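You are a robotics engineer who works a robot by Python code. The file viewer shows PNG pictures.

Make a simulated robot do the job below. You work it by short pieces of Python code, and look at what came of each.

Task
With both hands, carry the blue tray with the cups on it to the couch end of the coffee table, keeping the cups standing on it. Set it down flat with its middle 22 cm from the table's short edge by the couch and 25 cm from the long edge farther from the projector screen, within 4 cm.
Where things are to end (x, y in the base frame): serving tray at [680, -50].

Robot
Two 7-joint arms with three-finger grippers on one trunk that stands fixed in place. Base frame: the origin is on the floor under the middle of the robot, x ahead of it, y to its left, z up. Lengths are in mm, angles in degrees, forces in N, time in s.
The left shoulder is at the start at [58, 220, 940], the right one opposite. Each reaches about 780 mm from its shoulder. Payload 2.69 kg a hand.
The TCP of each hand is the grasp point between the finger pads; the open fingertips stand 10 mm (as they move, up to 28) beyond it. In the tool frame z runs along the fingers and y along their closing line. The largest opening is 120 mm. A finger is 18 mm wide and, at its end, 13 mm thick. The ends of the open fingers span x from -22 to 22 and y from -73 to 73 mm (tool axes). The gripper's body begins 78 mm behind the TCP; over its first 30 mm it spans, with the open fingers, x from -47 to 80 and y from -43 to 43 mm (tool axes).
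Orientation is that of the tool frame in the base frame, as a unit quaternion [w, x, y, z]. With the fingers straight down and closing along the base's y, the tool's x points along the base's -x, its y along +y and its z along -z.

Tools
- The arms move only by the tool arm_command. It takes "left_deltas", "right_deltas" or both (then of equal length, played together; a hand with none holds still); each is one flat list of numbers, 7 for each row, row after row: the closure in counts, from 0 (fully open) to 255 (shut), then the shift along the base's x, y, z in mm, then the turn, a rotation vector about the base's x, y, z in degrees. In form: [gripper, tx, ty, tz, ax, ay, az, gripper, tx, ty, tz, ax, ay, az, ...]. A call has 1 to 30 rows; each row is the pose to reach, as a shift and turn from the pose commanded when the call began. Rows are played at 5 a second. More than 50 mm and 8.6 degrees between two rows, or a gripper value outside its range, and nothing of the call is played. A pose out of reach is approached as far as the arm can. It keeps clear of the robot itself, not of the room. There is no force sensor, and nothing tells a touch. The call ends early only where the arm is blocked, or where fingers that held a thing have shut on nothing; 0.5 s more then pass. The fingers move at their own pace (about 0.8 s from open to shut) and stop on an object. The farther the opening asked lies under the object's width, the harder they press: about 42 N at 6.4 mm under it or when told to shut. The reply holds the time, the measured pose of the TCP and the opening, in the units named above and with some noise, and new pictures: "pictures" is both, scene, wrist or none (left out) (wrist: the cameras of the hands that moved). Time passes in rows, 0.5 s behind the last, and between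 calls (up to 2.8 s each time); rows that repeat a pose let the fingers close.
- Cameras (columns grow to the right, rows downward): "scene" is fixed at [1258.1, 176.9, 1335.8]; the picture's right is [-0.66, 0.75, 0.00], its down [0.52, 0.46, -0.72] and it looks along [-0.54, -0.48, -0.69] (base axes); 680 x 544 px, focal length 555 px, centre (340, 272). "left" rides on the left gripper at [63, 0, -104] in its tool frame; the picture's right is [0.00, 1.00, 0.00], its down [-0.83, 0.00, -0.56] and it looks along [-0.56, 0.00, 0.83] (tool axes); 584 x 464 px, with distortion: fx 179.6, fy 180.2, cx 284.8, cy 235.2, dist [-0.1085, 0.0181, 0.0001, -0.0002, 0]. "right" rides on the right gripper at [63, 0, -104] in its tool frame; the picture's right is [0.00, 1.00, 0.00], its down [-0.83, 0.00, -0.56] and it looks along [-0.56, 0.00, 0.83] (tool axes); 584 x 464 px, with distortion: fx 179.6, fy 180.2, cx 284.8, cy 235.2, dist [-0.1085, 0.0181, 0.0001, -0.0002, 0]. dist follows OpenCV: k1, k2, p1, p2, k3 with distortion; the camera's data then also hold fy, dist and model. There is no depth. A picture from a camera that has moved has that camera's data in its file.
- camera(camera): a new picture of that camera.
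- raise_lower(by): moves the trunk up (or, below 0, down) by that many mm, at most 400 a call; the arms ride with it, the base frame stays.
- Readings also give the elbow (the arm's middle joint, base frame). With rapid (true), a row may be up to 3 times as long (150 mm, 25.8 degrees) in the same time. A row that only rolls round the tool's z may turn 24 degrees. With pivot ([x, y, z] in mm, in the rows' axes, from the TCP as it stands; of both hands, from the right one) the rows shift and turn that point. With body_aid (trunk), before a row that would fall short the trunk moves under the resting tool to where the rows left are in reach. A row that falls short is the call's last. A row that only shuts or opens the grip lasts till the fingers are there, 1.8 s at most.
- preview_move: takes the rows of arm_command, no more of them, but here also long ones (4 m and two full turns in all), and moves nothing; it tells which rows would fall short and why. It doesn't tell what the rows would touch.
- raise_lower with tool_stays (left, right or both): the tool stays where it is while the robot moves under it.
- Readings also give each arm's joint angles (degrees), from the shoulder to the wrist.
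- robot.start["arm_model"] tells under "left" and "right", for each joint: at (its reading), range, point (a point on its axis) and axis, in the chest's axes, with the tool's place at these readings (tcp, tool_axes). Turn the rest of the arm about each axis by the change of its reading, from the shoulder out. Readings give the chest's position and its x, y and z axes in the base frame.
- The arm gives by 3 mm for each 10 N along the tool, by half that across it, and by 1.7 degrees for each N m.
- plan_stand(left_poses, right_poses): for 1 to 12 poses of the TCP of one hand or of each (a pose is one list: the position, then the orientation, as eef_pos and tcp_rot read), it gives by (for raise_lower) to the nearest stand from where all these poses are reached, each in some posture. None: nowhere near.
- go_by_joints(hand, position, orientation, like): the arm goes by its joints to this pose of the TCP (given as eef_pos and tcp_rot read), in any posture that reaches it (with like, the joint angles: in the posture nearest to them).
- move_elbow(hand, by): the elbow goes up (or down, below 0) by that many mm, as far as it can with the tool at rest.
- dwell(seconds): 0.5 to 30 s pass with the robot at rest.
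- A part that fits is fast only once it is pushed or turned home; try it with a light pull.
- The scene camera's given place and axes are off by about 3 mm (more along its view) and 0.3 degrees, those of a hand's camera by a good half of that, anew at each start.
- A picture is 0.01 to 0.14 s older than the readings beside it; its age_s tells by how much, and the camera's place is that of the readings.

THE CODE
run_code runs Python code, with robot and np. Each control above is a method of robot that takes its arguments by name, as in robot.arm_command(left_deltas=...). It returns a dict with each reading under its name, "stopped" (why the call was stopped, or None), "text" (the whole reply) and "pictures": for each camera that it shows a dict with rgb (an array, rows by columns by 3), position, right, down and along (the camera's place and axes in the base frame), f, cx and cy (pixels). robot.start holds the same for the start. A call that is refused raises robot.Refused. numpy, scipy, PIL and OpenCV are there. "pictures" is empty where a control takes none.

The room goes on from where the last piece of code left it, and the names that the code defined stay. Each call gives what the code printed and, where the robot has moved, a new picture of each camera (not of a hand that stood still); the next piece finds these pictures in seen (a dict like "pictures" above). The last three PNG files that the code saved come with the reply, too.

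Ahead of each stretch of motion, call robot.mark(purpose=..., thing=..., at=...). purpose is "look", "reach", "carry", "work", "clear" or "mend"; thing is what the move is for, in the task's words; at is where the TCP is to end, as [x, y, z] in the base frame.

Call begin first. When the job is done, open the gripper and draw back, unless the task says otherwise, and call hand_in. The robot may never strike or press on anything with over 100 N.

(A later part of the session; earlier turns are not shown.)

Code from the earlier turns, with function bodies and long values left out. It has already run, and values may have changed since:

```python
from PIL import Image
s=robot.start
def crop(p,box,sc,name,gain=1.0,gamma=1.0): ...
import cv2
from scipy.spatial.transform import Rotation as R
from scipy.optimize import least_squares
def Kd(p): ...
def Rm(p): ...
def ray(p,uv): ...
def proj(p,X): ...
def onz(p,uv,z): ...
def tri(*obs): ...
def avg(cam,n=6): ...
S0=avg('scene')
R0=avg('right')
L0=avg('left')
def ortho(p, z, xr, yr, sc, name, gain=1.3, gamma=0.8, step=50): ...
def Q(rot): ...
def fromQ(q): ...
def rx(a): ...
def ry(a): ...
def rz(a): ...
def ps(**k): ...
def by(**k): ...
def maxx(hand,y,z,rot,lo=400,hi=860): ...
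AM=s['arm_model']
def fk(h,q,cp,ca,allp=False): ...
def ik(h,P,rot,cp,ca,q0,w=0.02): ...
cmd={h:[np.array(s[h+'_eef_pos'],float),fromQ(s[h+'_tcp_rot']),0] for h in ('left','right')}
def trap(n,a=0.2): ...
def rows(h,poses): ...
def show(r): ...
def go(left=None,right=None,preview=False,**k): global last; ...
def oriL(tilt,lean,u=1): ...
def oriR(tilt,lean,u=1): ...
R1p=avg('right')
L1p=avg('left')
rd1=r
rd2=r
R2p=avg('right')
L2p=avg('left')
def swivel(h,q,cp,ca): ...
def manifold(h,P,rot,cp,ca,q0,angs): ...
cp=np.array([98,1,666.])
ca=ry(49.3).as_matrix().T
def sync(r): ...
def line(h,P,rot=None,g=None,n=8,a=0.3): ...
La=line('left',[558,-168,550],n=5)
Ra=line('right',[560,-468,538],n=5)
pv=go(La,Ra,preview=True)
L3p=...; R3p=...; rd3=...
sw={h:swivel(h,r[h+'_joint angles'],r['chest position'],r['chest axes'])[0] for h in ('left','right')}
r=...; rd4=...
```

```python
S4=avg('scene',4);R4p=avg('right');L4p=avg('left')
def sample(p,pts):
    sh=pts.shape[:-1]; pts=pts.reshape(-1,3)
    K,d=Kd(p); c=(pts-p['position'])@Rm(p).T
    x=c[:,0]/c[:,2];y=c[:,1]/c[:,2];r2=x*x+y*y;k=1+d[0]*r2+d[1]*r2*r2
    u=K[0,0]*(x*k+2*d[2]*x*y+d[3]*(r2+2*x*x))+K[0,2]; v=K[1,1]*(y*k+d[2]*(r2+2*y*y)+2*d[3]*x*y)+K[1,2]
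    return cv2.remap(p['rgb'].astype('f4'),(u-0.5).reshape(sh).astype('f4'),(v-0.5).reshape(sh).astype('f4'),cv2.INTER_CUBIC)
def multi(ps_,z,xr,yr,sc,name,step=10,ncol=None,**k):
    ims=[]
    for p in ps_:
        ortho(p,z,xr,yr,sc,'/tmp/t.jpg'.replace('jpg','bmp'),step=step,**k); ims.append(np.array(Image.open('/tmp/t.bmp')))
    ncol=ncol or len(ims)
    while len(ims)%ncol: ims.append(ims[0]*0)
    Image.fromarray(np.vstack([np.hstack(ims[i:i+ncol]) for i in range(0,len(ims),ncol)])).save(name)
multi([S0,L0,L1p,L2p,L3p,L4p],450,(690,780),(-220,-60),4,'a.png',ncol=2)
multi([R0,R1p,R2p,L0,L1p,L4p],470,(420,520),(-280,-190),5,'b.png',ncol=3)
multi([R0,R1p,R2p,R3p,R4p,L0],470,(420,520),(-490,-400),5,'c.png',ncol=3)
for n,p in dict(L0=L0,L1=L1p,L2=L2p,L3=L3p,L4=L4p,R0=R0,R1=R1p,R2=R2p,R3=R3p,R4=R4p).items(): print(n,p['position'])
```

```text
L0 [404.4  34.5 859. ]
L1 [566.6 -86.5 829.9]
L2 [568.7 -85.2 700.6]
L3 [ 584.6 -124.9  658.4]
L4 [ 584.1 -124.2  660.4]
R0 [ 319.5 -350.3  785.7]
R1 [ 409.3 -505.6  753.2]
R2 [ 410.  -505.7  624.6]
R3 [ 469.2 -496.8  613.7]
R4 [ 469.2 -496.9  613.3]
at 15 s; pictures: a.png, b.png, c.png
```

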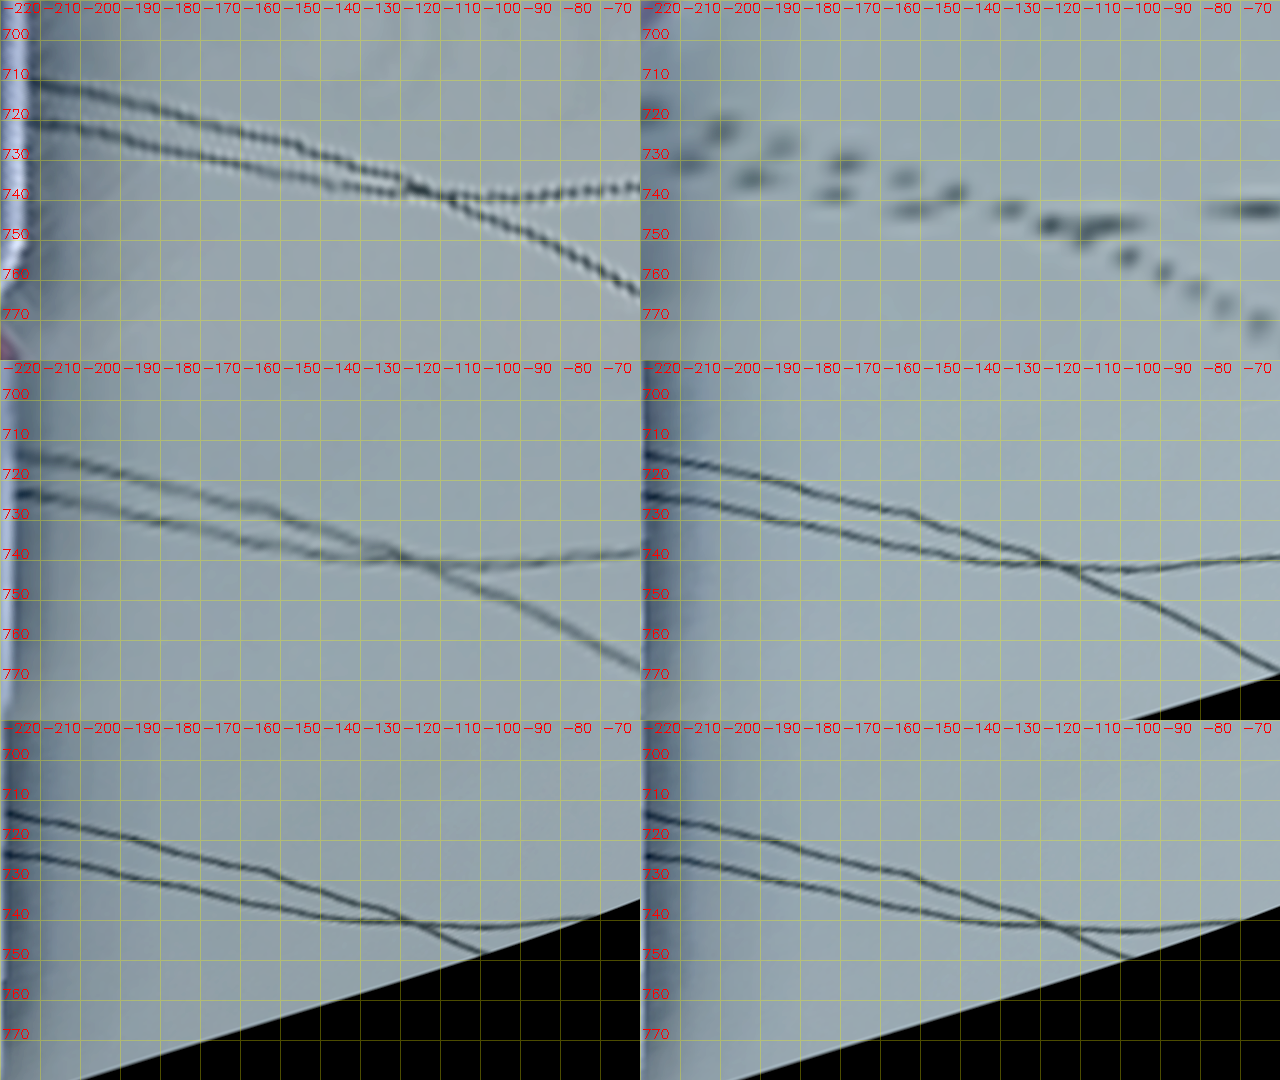

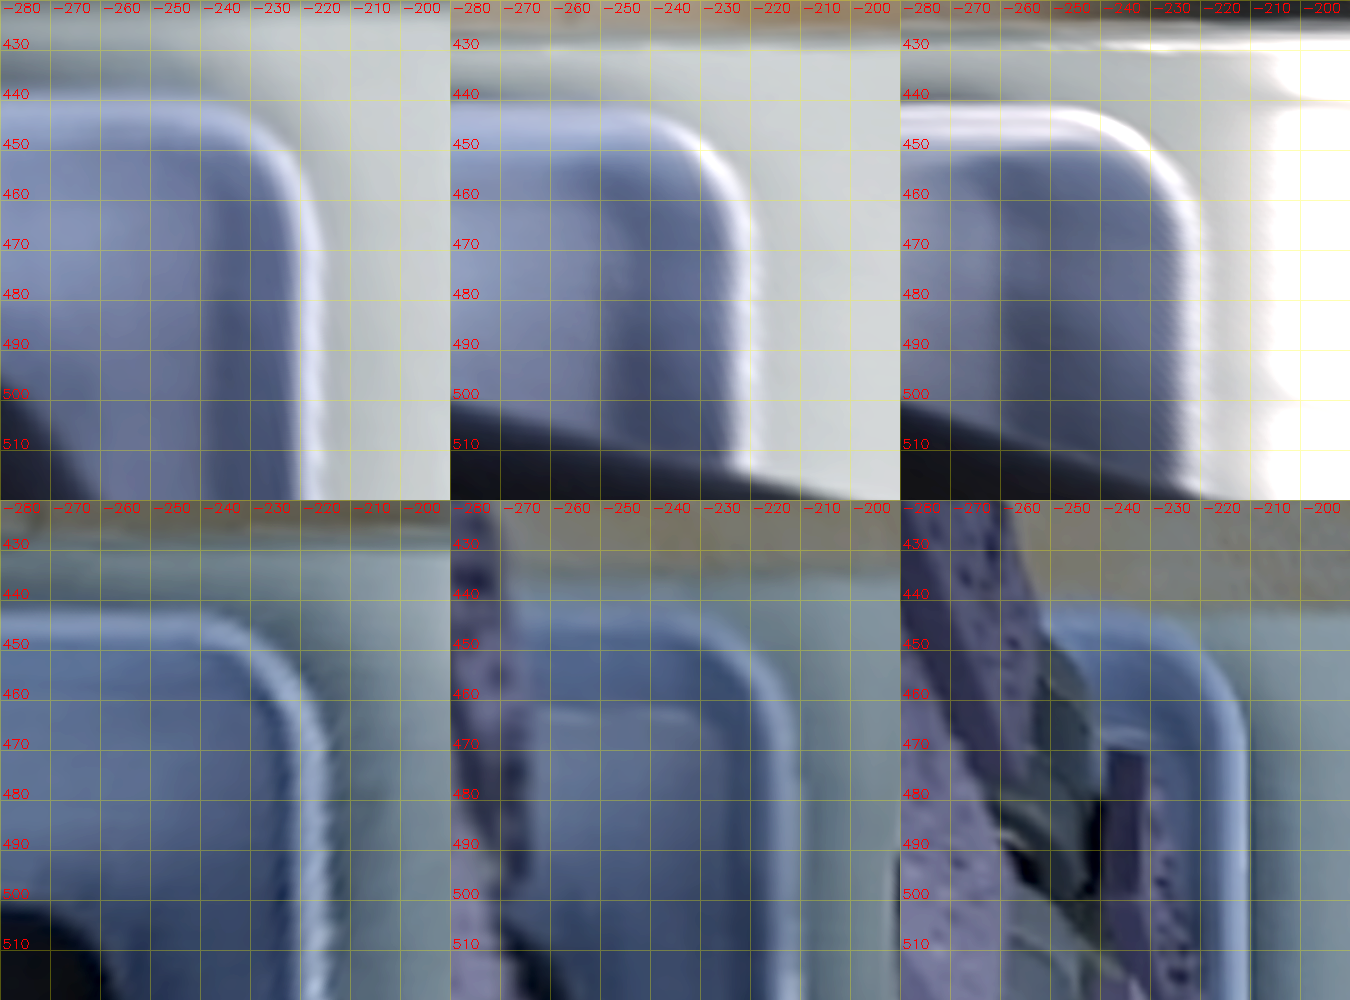

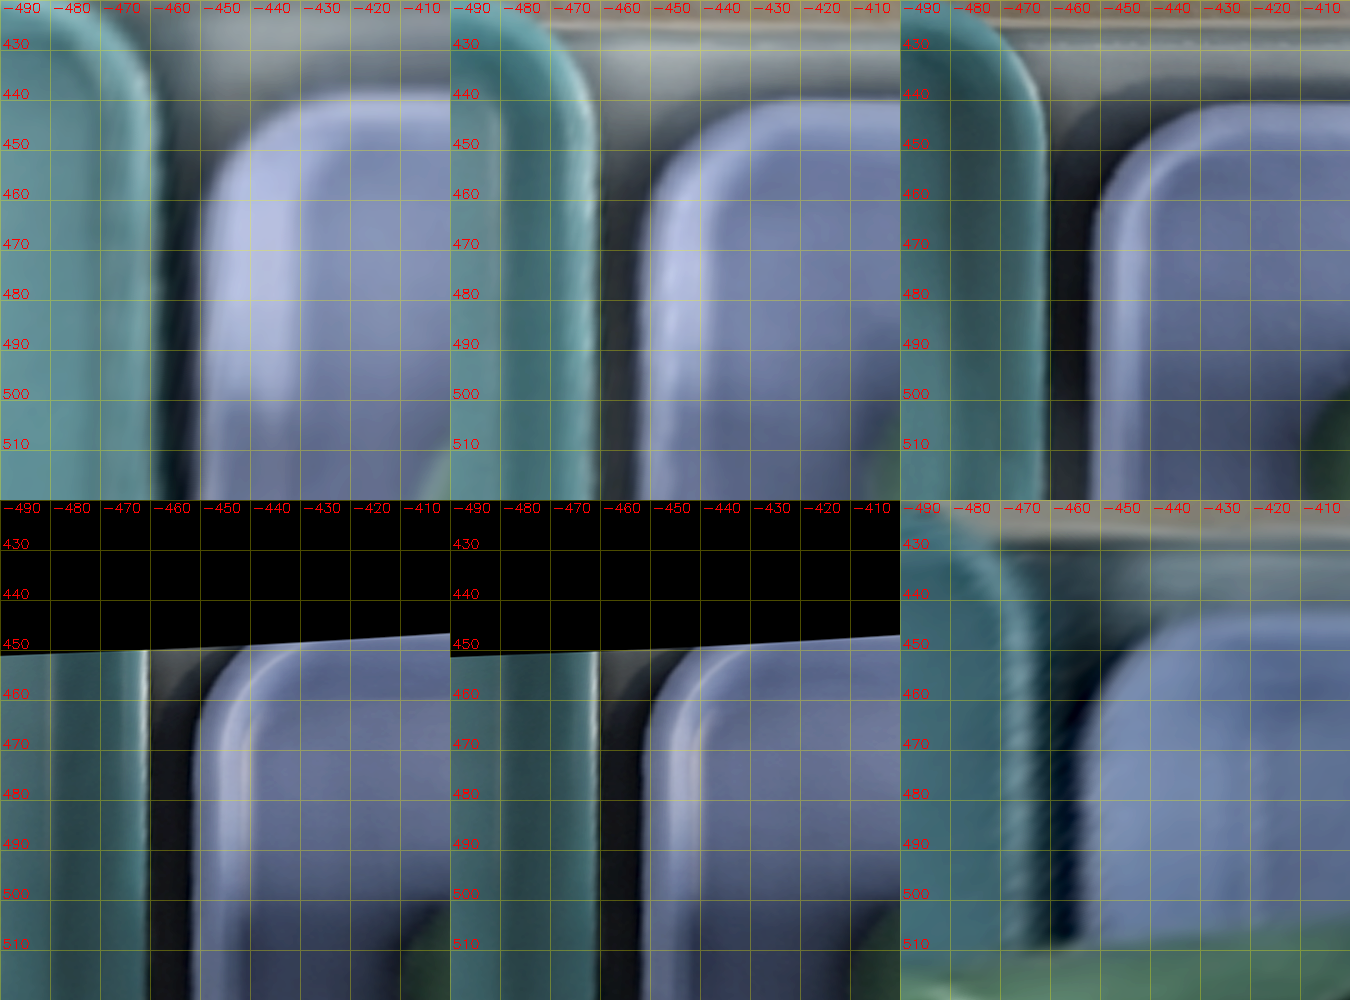

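```python
crop(L4p,(215,170,355,280),9,'a.png',1.5,0.8)
crop(S4,(415,215,535,325),9,'b.png',1.6,0.8)
def intool(p,r,h):
    T=fromQ(r[h+'_tcp_rot']).inv(); q=dict(p)
    q['position']=T.apply(p['position']-np.array(r[h+'_eef_pos']))
    for k in ('right','down','along'): q[k]=T.apply(p[k])
    return q
LT=intool(L4p,rd4,'left'); RT=intool(R4p,rd4,'right'); print(LT['position'],RT['position'])
ims=[]
for p,x in ((LT,9),(LT,22),(RT,9)):
    zs=np.arange(35,-45,-0.1); ys=np.arange(-35,-5,0.1) if x==9 else np.arange(5,35,0.1)
    Z,Y=np.meshgrid(zs,ys,indexing='ij')
    im=np.clip(sample(p,np.stack([Z*0+x,Y,Z],-1))*1.7,0,255).astype(np.uint8)
    for z in range(-40,35,10):
        cv2.line(im,(0,(35-z)*10),(300,(35-z)*10),(255,255,0),1); cv2.putText(im,str(z),(0,(35-z)*10),0,0.5,(255,0,0))
    for k in (50,150,250): cv2.line(im,(k,0),(k,800),(255,255,0),1)
    ims.append(im)
Image.fromarray(np.hstack(ims)).save('c.png')
```

```text
[  65.2    0.5 -105. ] [  63.9    1.7 -103.1]
at 15 s; pictures: a.png, b.png, c.png
```

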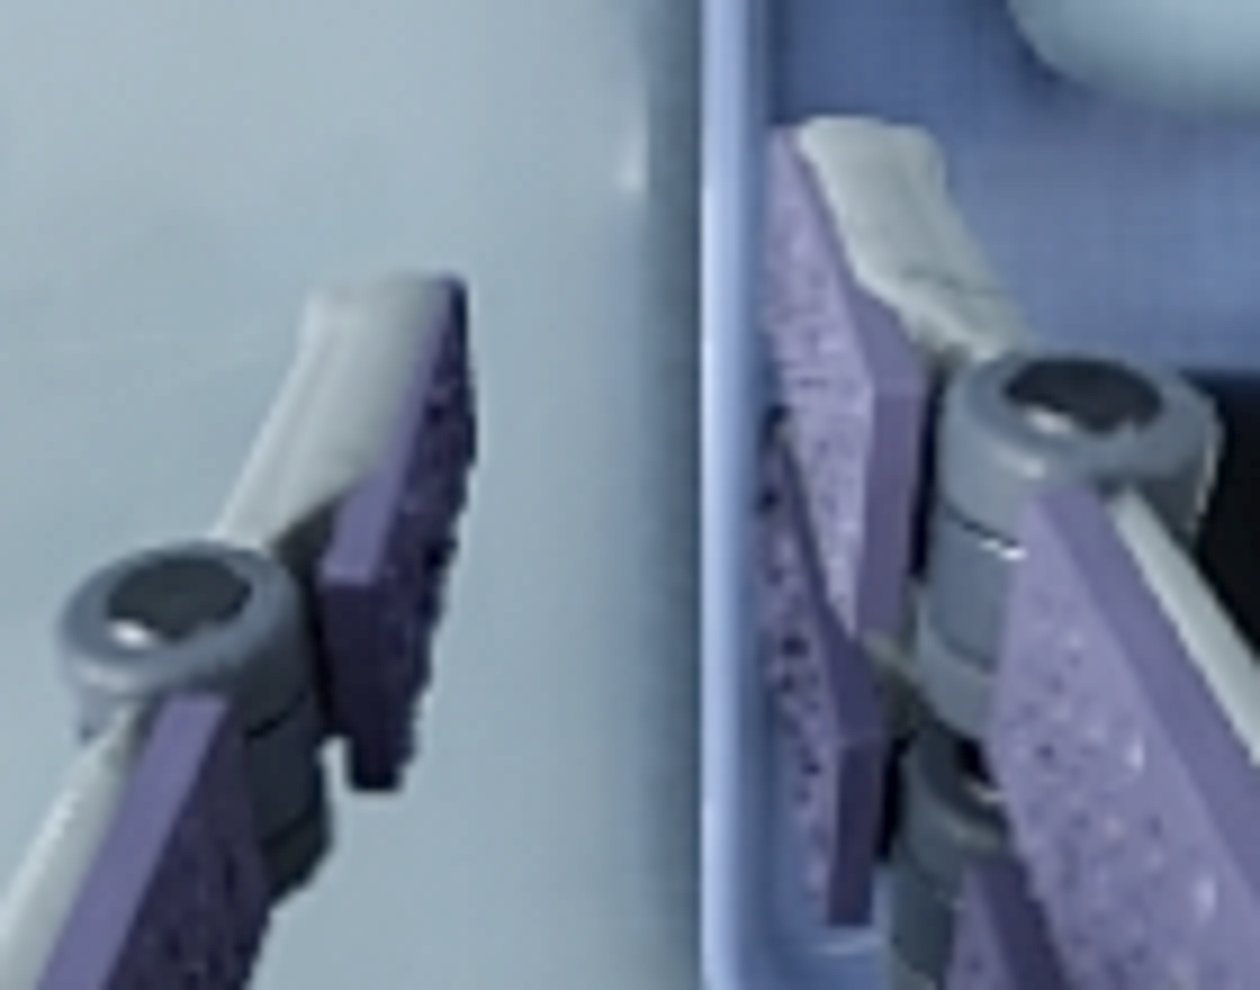

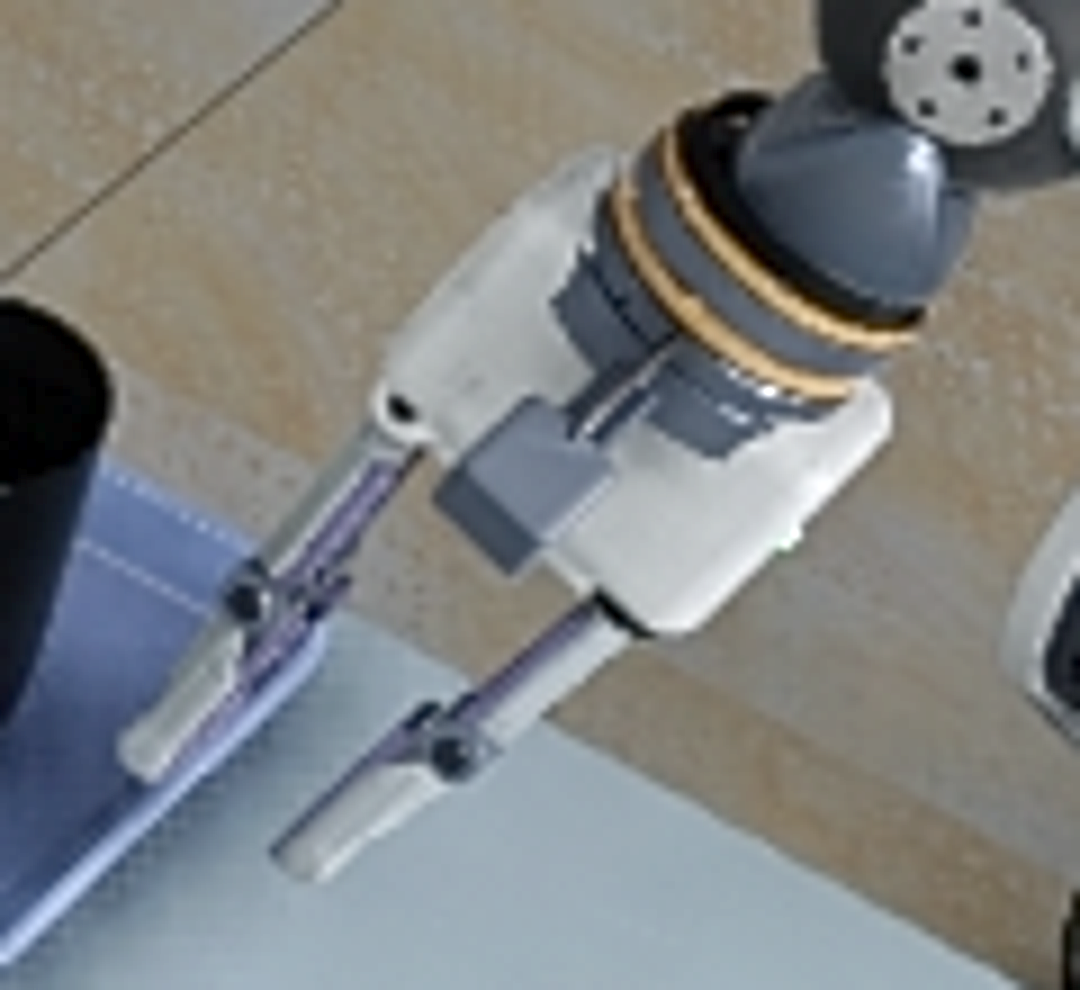

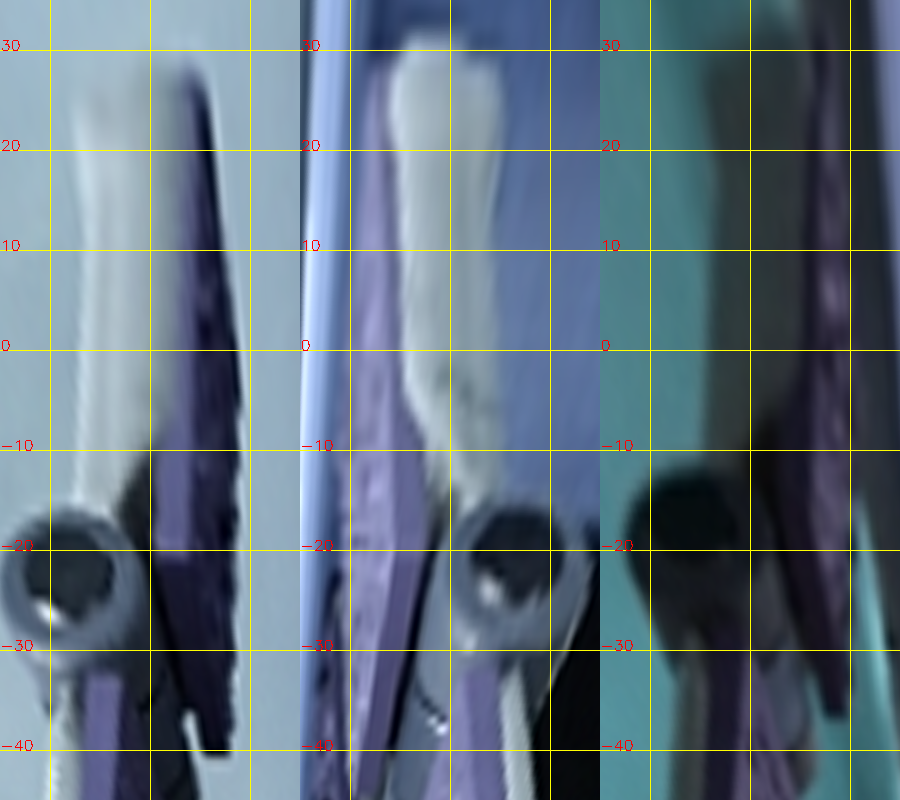

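```python
MOUNT={'left':intool(L3p,rd3,'left'),'right':intool(R3p,rd3,'right')}
for h,lst in (('left',[(L0,s),(L1p,rd1),(L2p,rd2),(L3p,rd3)]),('right',[(R0,s),(R1p,rd1),(R2p,rd2),(R3p,rd3)])):
    for p,rr in lst: print(h,intool(p,rr,h)['position'])
MOUNT={'left':intool(L0,s,'left'),'right':intool(R0,s,'right')}
def pose_from_cam(p,h):
    m=MOUNT[h]; T=R.from_matrix(Rm(p).T@Rm(m)); return p['position']-T.apply(m['position']),T
for h,p in (('left',L4p),('right',R4p)):
    P,T=pose_from_cam(p,h); print(h,P,np.round(Q(T),3).tolist(),cmd[h][0]); cmd[h][0]=P; cmd[h][1]=T
OL=oriL(20,15); OR=oriR(20,13)
def tcp(tip,rot): return np.array(tip,float)-rot.apply([0,0,28])
def tip(P,rot): return np.array(P,float)+rot.apply([0,0,28])
GL=tcp([597,-217,461],OL)
La=line('left',GL-OL.apply([0,0,22]),OL,222,n=6); Ra=line('right',tcp([622,-456,492],OR),OR,222,n=6)
print(GL)
pv=go(La+[(GL,OL,222)],Ra+[Ra[-1]],preview=True)
if 'every row' in pv['text']:
    robot.mark(purpose='reach',thing='blue tray',at=[round(float(v)) for v in GL])
    r=go(La,Ra); show(r); rd5=r
    R5p=avg('right');L5p=avg('left')
    for h,p in (('left',L5p),('right',R5p)):
        P,T=pose_from_cam(p,h); print(h,P,cmd[h][0],np.degrees((T*cmd[h][1].inv()).as_rotvec()),'tip',tip(P,T))
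    crop(L5p,(215,150,355,280),7,'a.png',1.5,0.8);crop(R5p,(215,150,355,280),7,'b.png',1.8,0.8)
```

```text
left [  63.4    0.9 -104.5]
left [  64.    -0.2 -104.1]
left [  63.5   -0.7 -104.2]
left [  63.3   -1.3 -102.8]
right [  63.6    0.4 -103.2]
right [  63.8    0.6 -103.4]
right [  62.8    1.7 -104.3]
right [  64.7    1.2 -103.6]
left [ 556.2 -167.8  549.7] [0.188, 0.969, 0.029, 0.154] [ 558. -168.  550.]
right [ 558.8 -466.6  537.4] [0.136, 0.027, 0.972, 0.19] [ 560. -468.  538.]
[ 589.8 -207.7  486.4]
every row is in reach
stopped None
clock: 17.0
left_eef_pos: [583.1, -201.5, 503.8]
left_tcp_rot: [0.171, 0.977, 0.026, 0.128]
left_finger_gap: 17.5
left_joint angles: [149.1, -17.6, 85.7, 48.8, -83.3, -67.5, -109.6]
left_elbow: [392.3, 106.0, 690.6]
right_eef_pos: [617.1, -466.2, 517.6]
right_tcp_rot: [0.111, 0.02, 0.979, 0.172]
right_finger_gap: 17.4
right_joint angles: [143.4, 53.5, 101.4, 37.8, -78.2, -94.6, -10.7]
right_elbow: [323.7, -435.9, 666.6]
left joints allow a turn about the tool's z of: [60.0, -280.0]
right joints allow a turn about the tool's z of: [180.0, -160.0]
trunk travel left (down, up): [-13.0, 425.0]
chest position: [114.0, 0.7, 656.7]
chest axes: [[0.6733, 0.0, -0.7393], [0.0, 1.0, 0.0], [0.7393, 0.0, 0.6733]]
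left [ 584.3 -200.1  503.5] [ 584.1 -200.5  506.4] [-0.1  0.1  0.3] tip [ 591.5 -209.4  478.1]
right [ 617.4 -465.7  518.2] [ 615.7 -465.3  517.6] [-0.2  0.1  0. ] tip [ 623.6 -456.5  492.5]
at 17 s; pictures: scene, right, left, a.png, b.png
```

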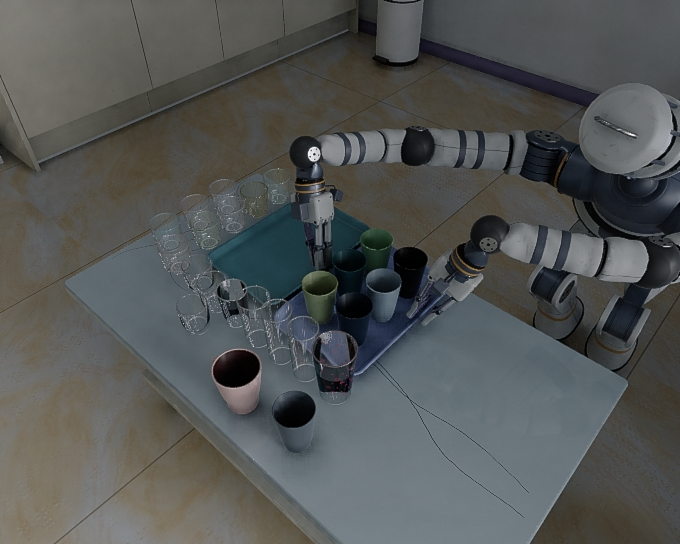

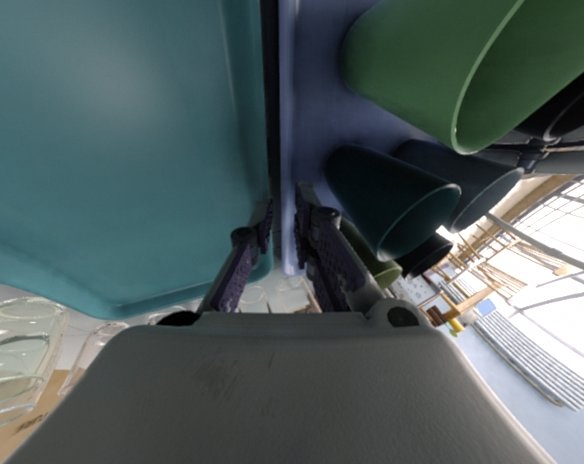

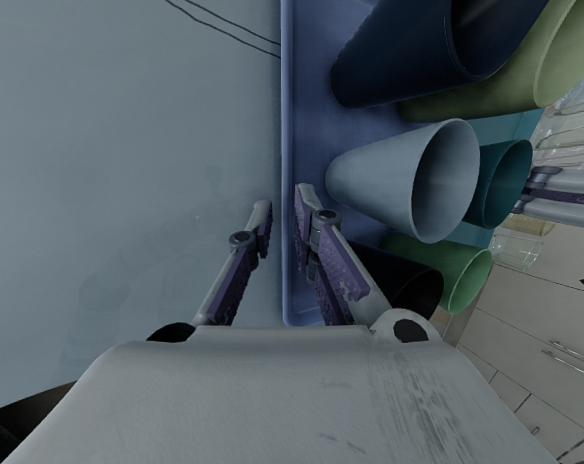

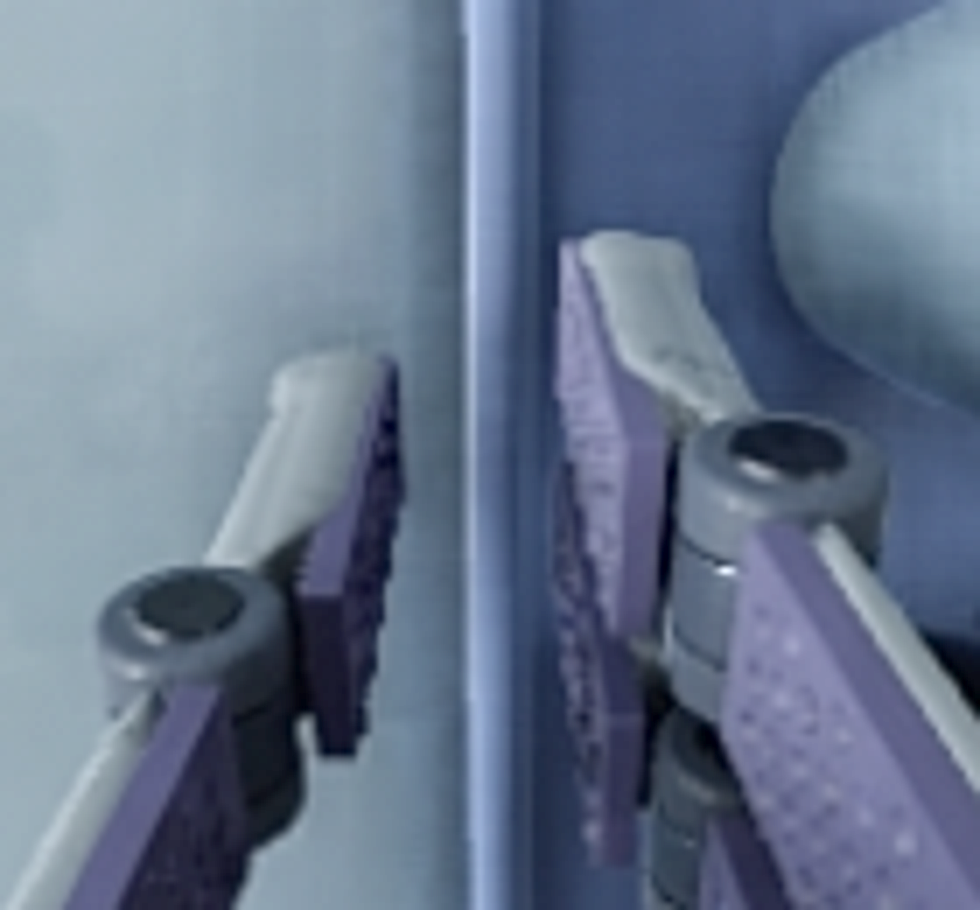

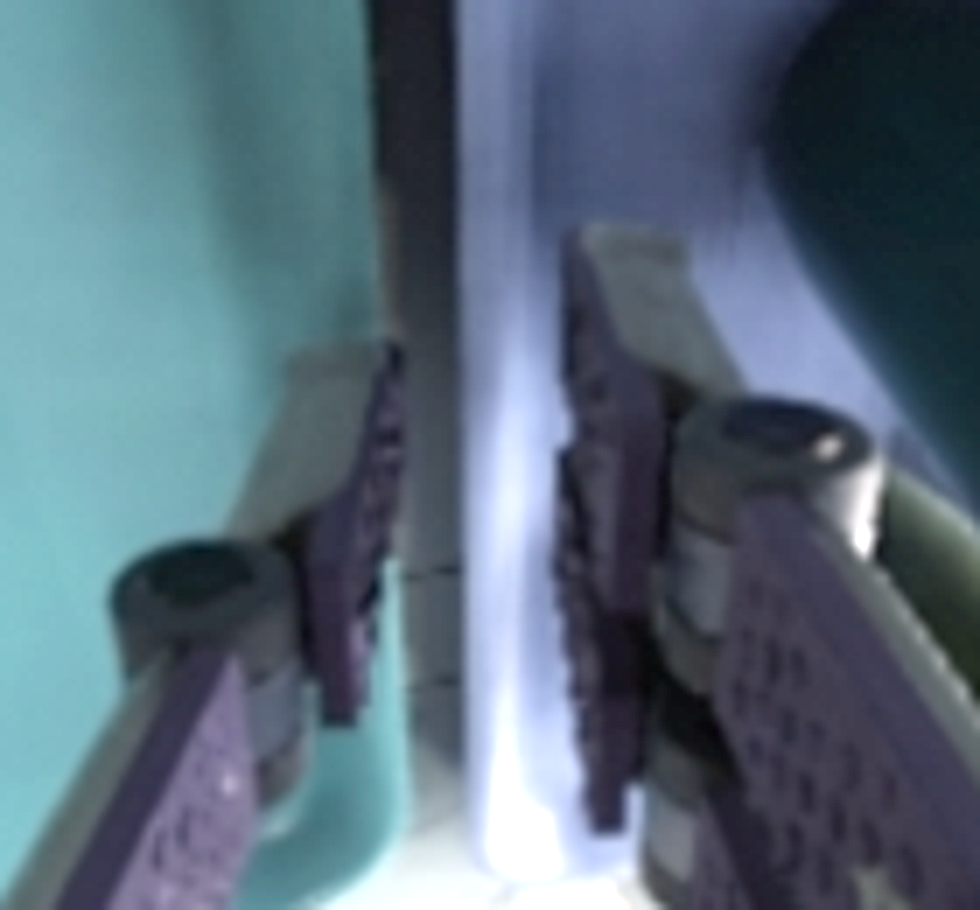

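```python
for h,p in (('left',L5p),('right',R5p)):
    P,T=pose_from_cam(p,h); cmd[h][0]=P
GL=cmd['left'][0]+OL.apply([0,1.5,19.4]); print(GL,tip(GL,OL))
r=go(line('left',GL,n=4)); show(r); rd6=r
L6p=avg('left'); P,T=pose_from_cam(L6p,'left'); print(P,tip(P,T))
crop(L6p,(215,150,355,280),7,'a.png',1.5,0.8)
S6=avg('scene',4); crop(S6,(370,270,470,360),10,'b.png',1.6,0.8)
```

```text
[ 589.3 -208.   486.4] [ 596.5 -217.2  461. ]
stopped None
clock: 18.1
left_eef_pos: [589.5, -209.2, 487.2]
left_tcp_rot: [0.172, 0.976, 0.025, 0.128]
left_finger_gap: 17.5
left_joint angles: [146.9, -20.5, 84.6, 43.7, -83.3, -66.2, -112.1]
left_elbow: [389.3, 90.8, 680.8]
right_eef_pos: [617.0, -466.6, 517.6]
right_tcp_rot: [0.111, 0.02, 0.979, 0.171]
right_finger_gap: 17.4
right_joint angles: [143.4, 53.6, 101.4, 38.1, -78.2, -94.5, -10.6]
right_elbow: [321.2, -436.8, 663.3]
left joints allow a turn about the tool's z of: [60.0, -290.0]
trunk travel left (down, up): [-13.0, 425.0]
chest position: [114.0, 0.7, 656.7]
chest axes: [[0.6733, 0.0001, -0.7393], [0.0, 1.0, 0.0001], [0.7393, 0.0, 0.6733]]
[ 589.7 -208.9  488.7] [ 597.  -218.1  463.3]
at 18 s; pictures: scene, left, a.png, b.png
```

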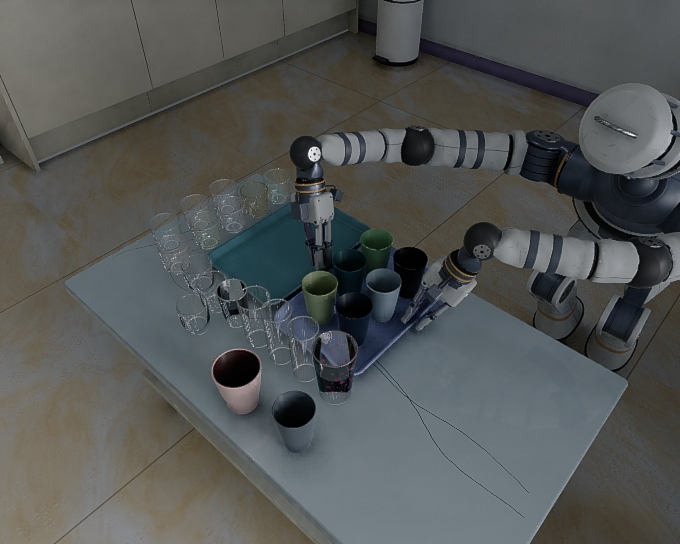

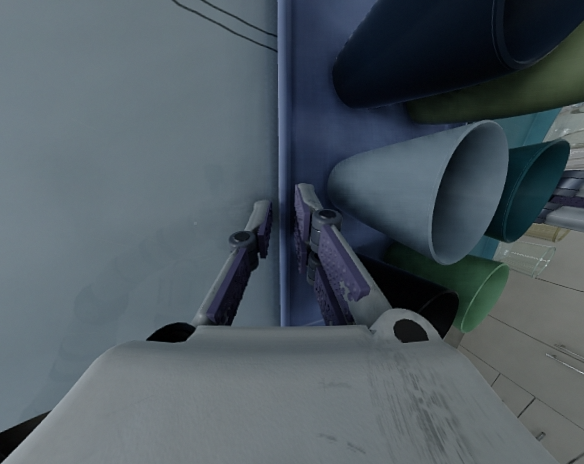

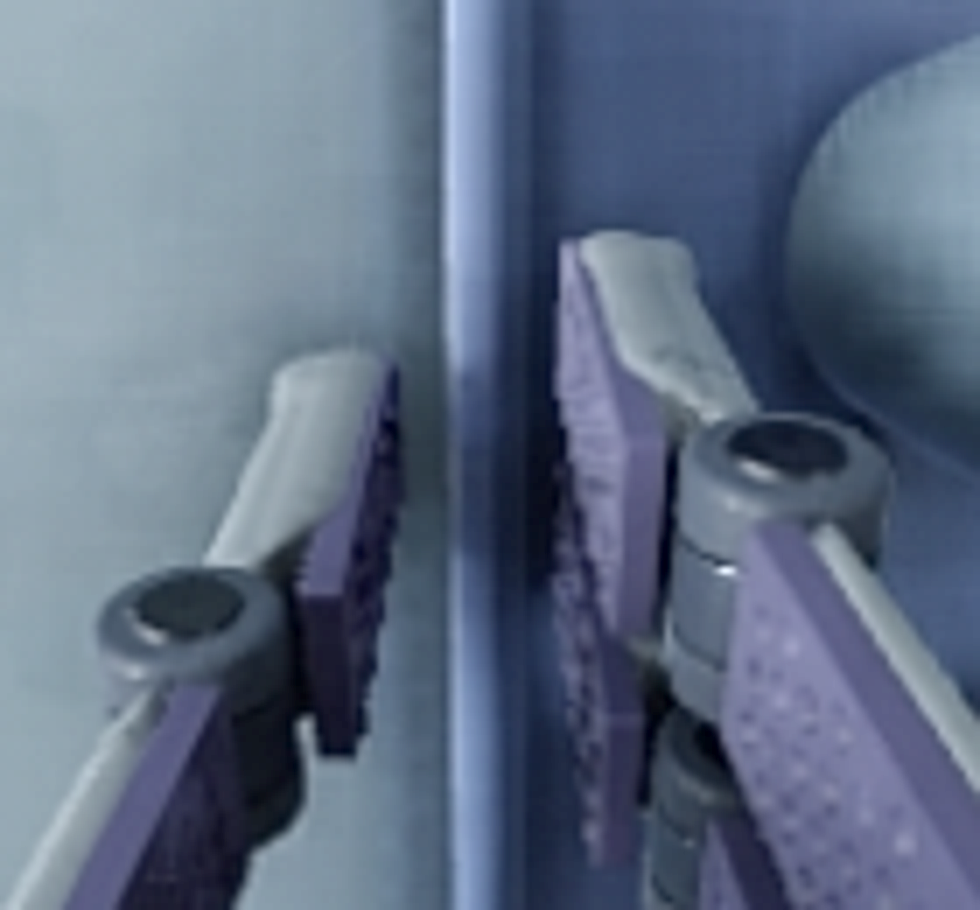

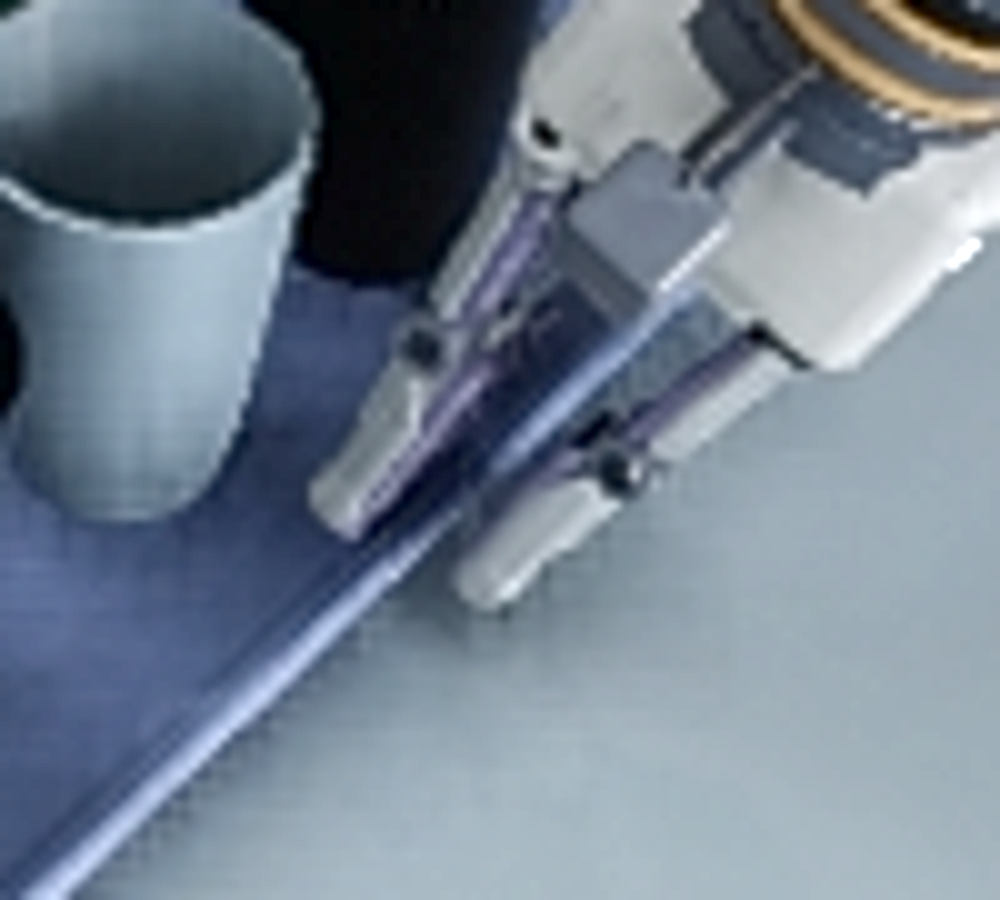

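```python
p0=cmd['left'][0]; d=OL.apply([0,0,3.0])
r=go([(p0+d*0.5,OL,226),(p0+d,OL,231),(p0+d,OL,255)]); show(r); rd7=r
L7p=avg('left'); P,T=pose_from_cam(L7p,'left'); print(P,tip(P,T),np.degrees((T*OL.inv()).as_rotvec()))
crop(L7p,(215,150,355,280),7,'a.png',1.5,0.8)
S7=avg('scene',4); crop(S7,(370,270,470,360),10,'b.png',1.6,0.8)
R7p=avg('right'); crop(R7p,(215,150,355,280),7,'c.png',1.8,0.8)
```

```text
stopped None
clock: 19.3
left_eef_pos: [590.6, -210.1, 486.0]
left_tcp_rot: [0.177, 0.976, 0.032, 0.127]
left_finger_gap: 8.7
left_joint angles: [146.5, -20.5, 84.5, 43.3, -83.2, -65.6, -111.6]
left_elbow: [389.4, 92.8, 679.9]
right_eef_pos: [617.1, -466.4, 517.6]
right_tcp_rot: [0.111, 0.02, 0.979, 0.171]
right_finger_gap: 17.4
right_joint angles: [143.4, 53.6, 101.4, 38.1, -78.2, -94.5, -10.6]
right_elbow: [321.2, -436.8, 663.3]
left joints allow a turn about the tool's z of: [60.0, -290.0]
trunk travel left (down, up): [-13.0, 425.0]
chest position: [114.1, 0.7, 656.6]
chest axes: [[0.6733, 0.0, -0.7394], [0.0, 1.0, -0.0001], [0.7394, 0.0, 0.6733]]
[ 590.2 -209.2  485.7] [ 597.4 -218.7  460.4] [-0.8  0.4  1. ]
at 19 s; pictures: scene, left, a.png, b.png, c.png
```

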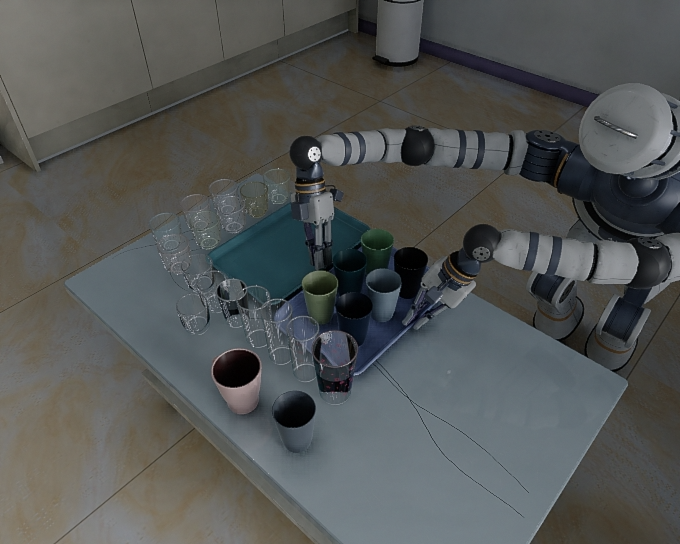

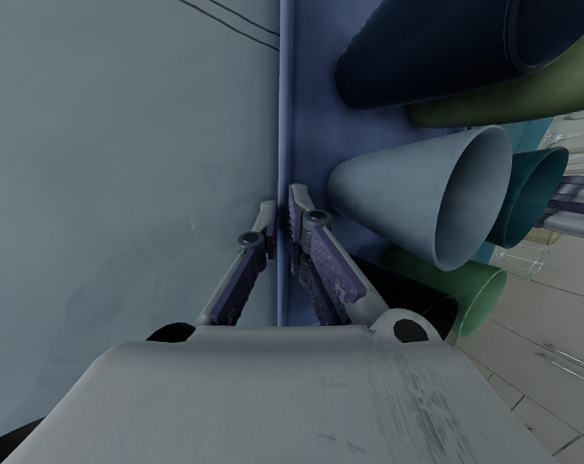

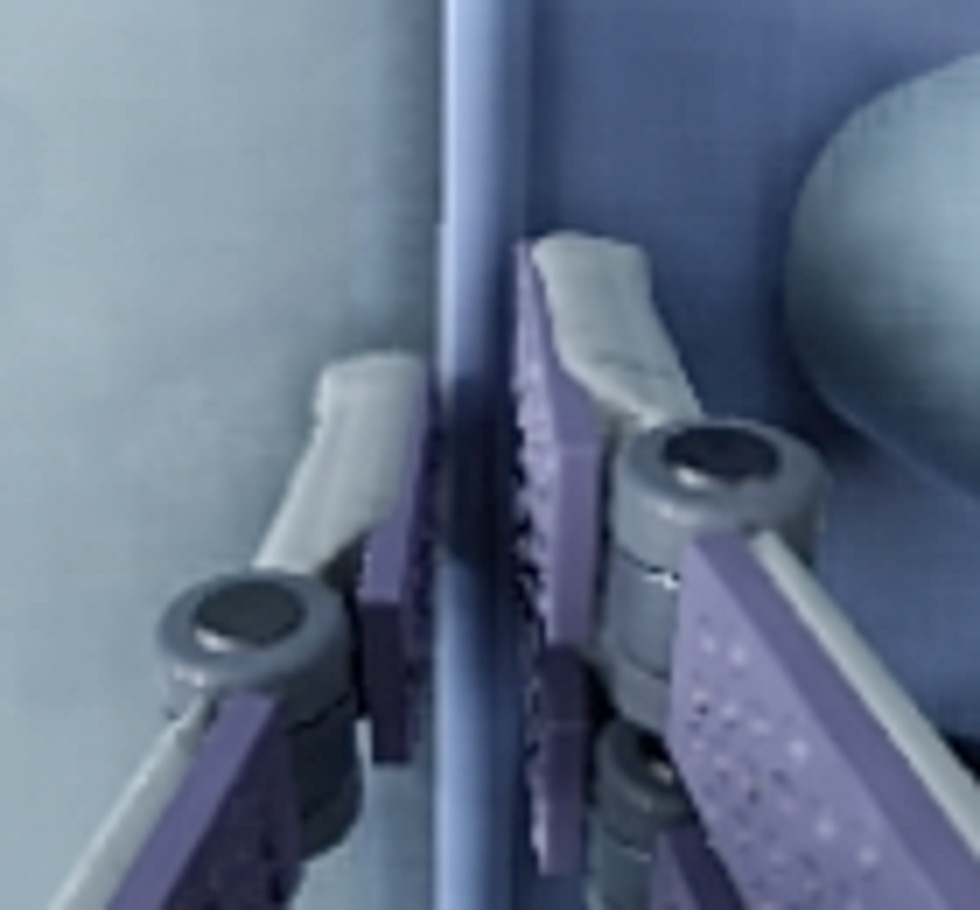

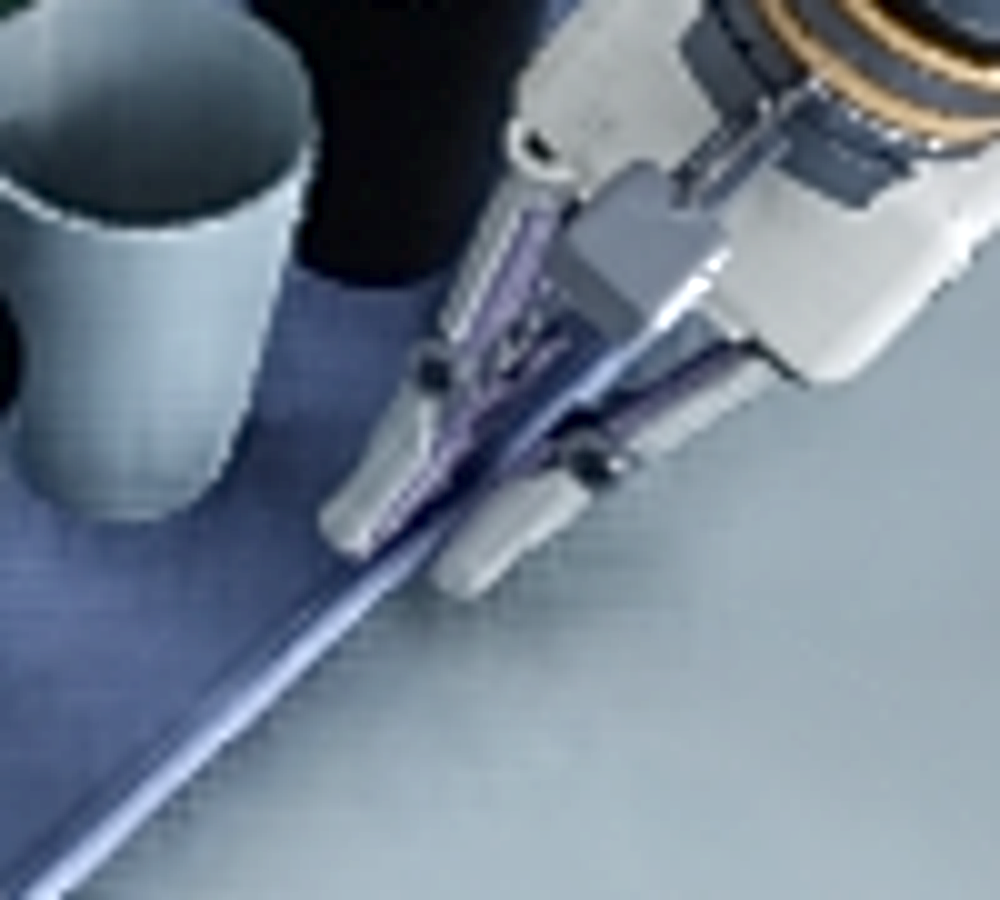

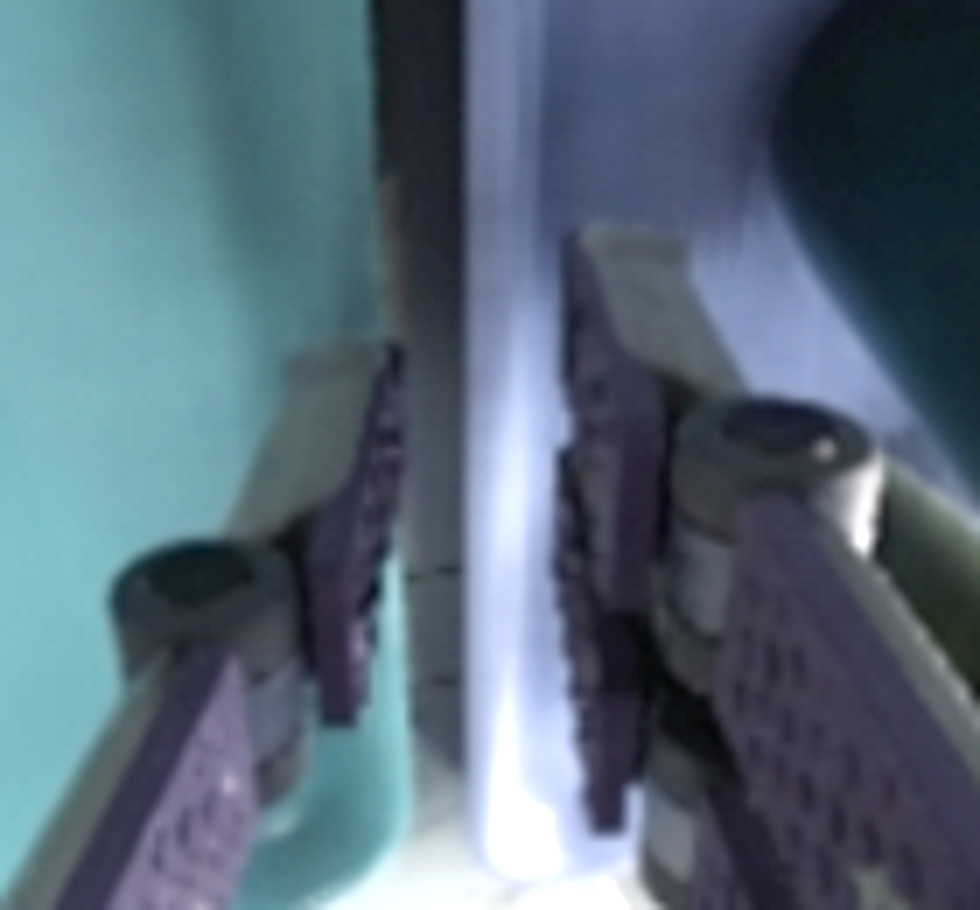

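```python
OL2=rz(2.5)*OL; OR2=rz(-2.5)*OR
tl=tip(cmd['left'][0],OL)+[-5,24,0.5]; tr=tip(cmd['right'][0],OR)+[-1,27.5,-10]
La=line('left',tcp(tl,OL2),OL2,n=7,a=0.4); Ra=line('right',tcp(tr,OR2),OR2,n=7,a=0.4)
robot.mark(purpose='work',thing='blue tray',at=[round(float(v)) for v in La[-1][0]])
r=go(La,Ra); show(r); rd8=r
L8p=avg('left');R8p=avg('right');S8=avg('scene',4)
for h,p in (('left',L8p),('right',R8p)):
    P,T=pose_from_cam(p,h); print(h,P,cmd[h][0],np.degrees((T*cmd[h][1].inv()).as_rotvec()),'tip',tip(P,T))
crop(L8p,(215,150,355,280),7,'a.png',1.5,0.8);crop(R8p,(215,150,355,280),7,'b.png',1.8,0.8)
multi([R8p,S8],468,(400,850),(-500,-150),2,'c.png',step=50)
```

```text
stopped None
clock: 21.0
left_eef_pos: [583.3, -187.3, 486.8]
left_tcp_rot: [0.176, 0.975, 0.048, 0.128]
left_finger_gap: 8.6
left_joint angles: [147.2, -13.4, 85.1, 55.5, -86.2, -65.6, -104.1]
left_elbow: [400.5, 125.8, 685.5]
right_eef_pos: [613.9, -438.2, 506.9]
right_tcp_rot: [0.112, 0.039, 0.978, 0.17]
right_finger_gap: 17.4
right_joint angles: [141.1, 58.5, 101.0, 53.1, -76.7, -89.8, 0.8]
right_elbow: [305.1, -450.2, 658.6]
left joints allow a turn about the tool's z of: [60.0, -280.0]
right joints allow a turn about the tool's z of: [170.0, -170.0]
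trunk travel left (down, up): [-13.0, 425.0]
chest position: [115.3, 0.9, 654.5]
chest axes: [[0.6732, 0.0, -0.7395], [0.0, 1.0, 0.0], [0.7395, 0.0, 0.6732]]
left [ 585.1 -185.8  486.6] [ 584.7 -185.3  484.2] [-1.   0.7  0.4] tip [ 592.5 -195.1  461.2]
right [ 615.1 -439.4  507.7] [ 616.  -437.9  508.2] [-0.   0.2  0.3] tip [ 621.7 -430.3  482. ]
at 21 s; pictures: scene, right, left, a.png, b.png, c.png
```

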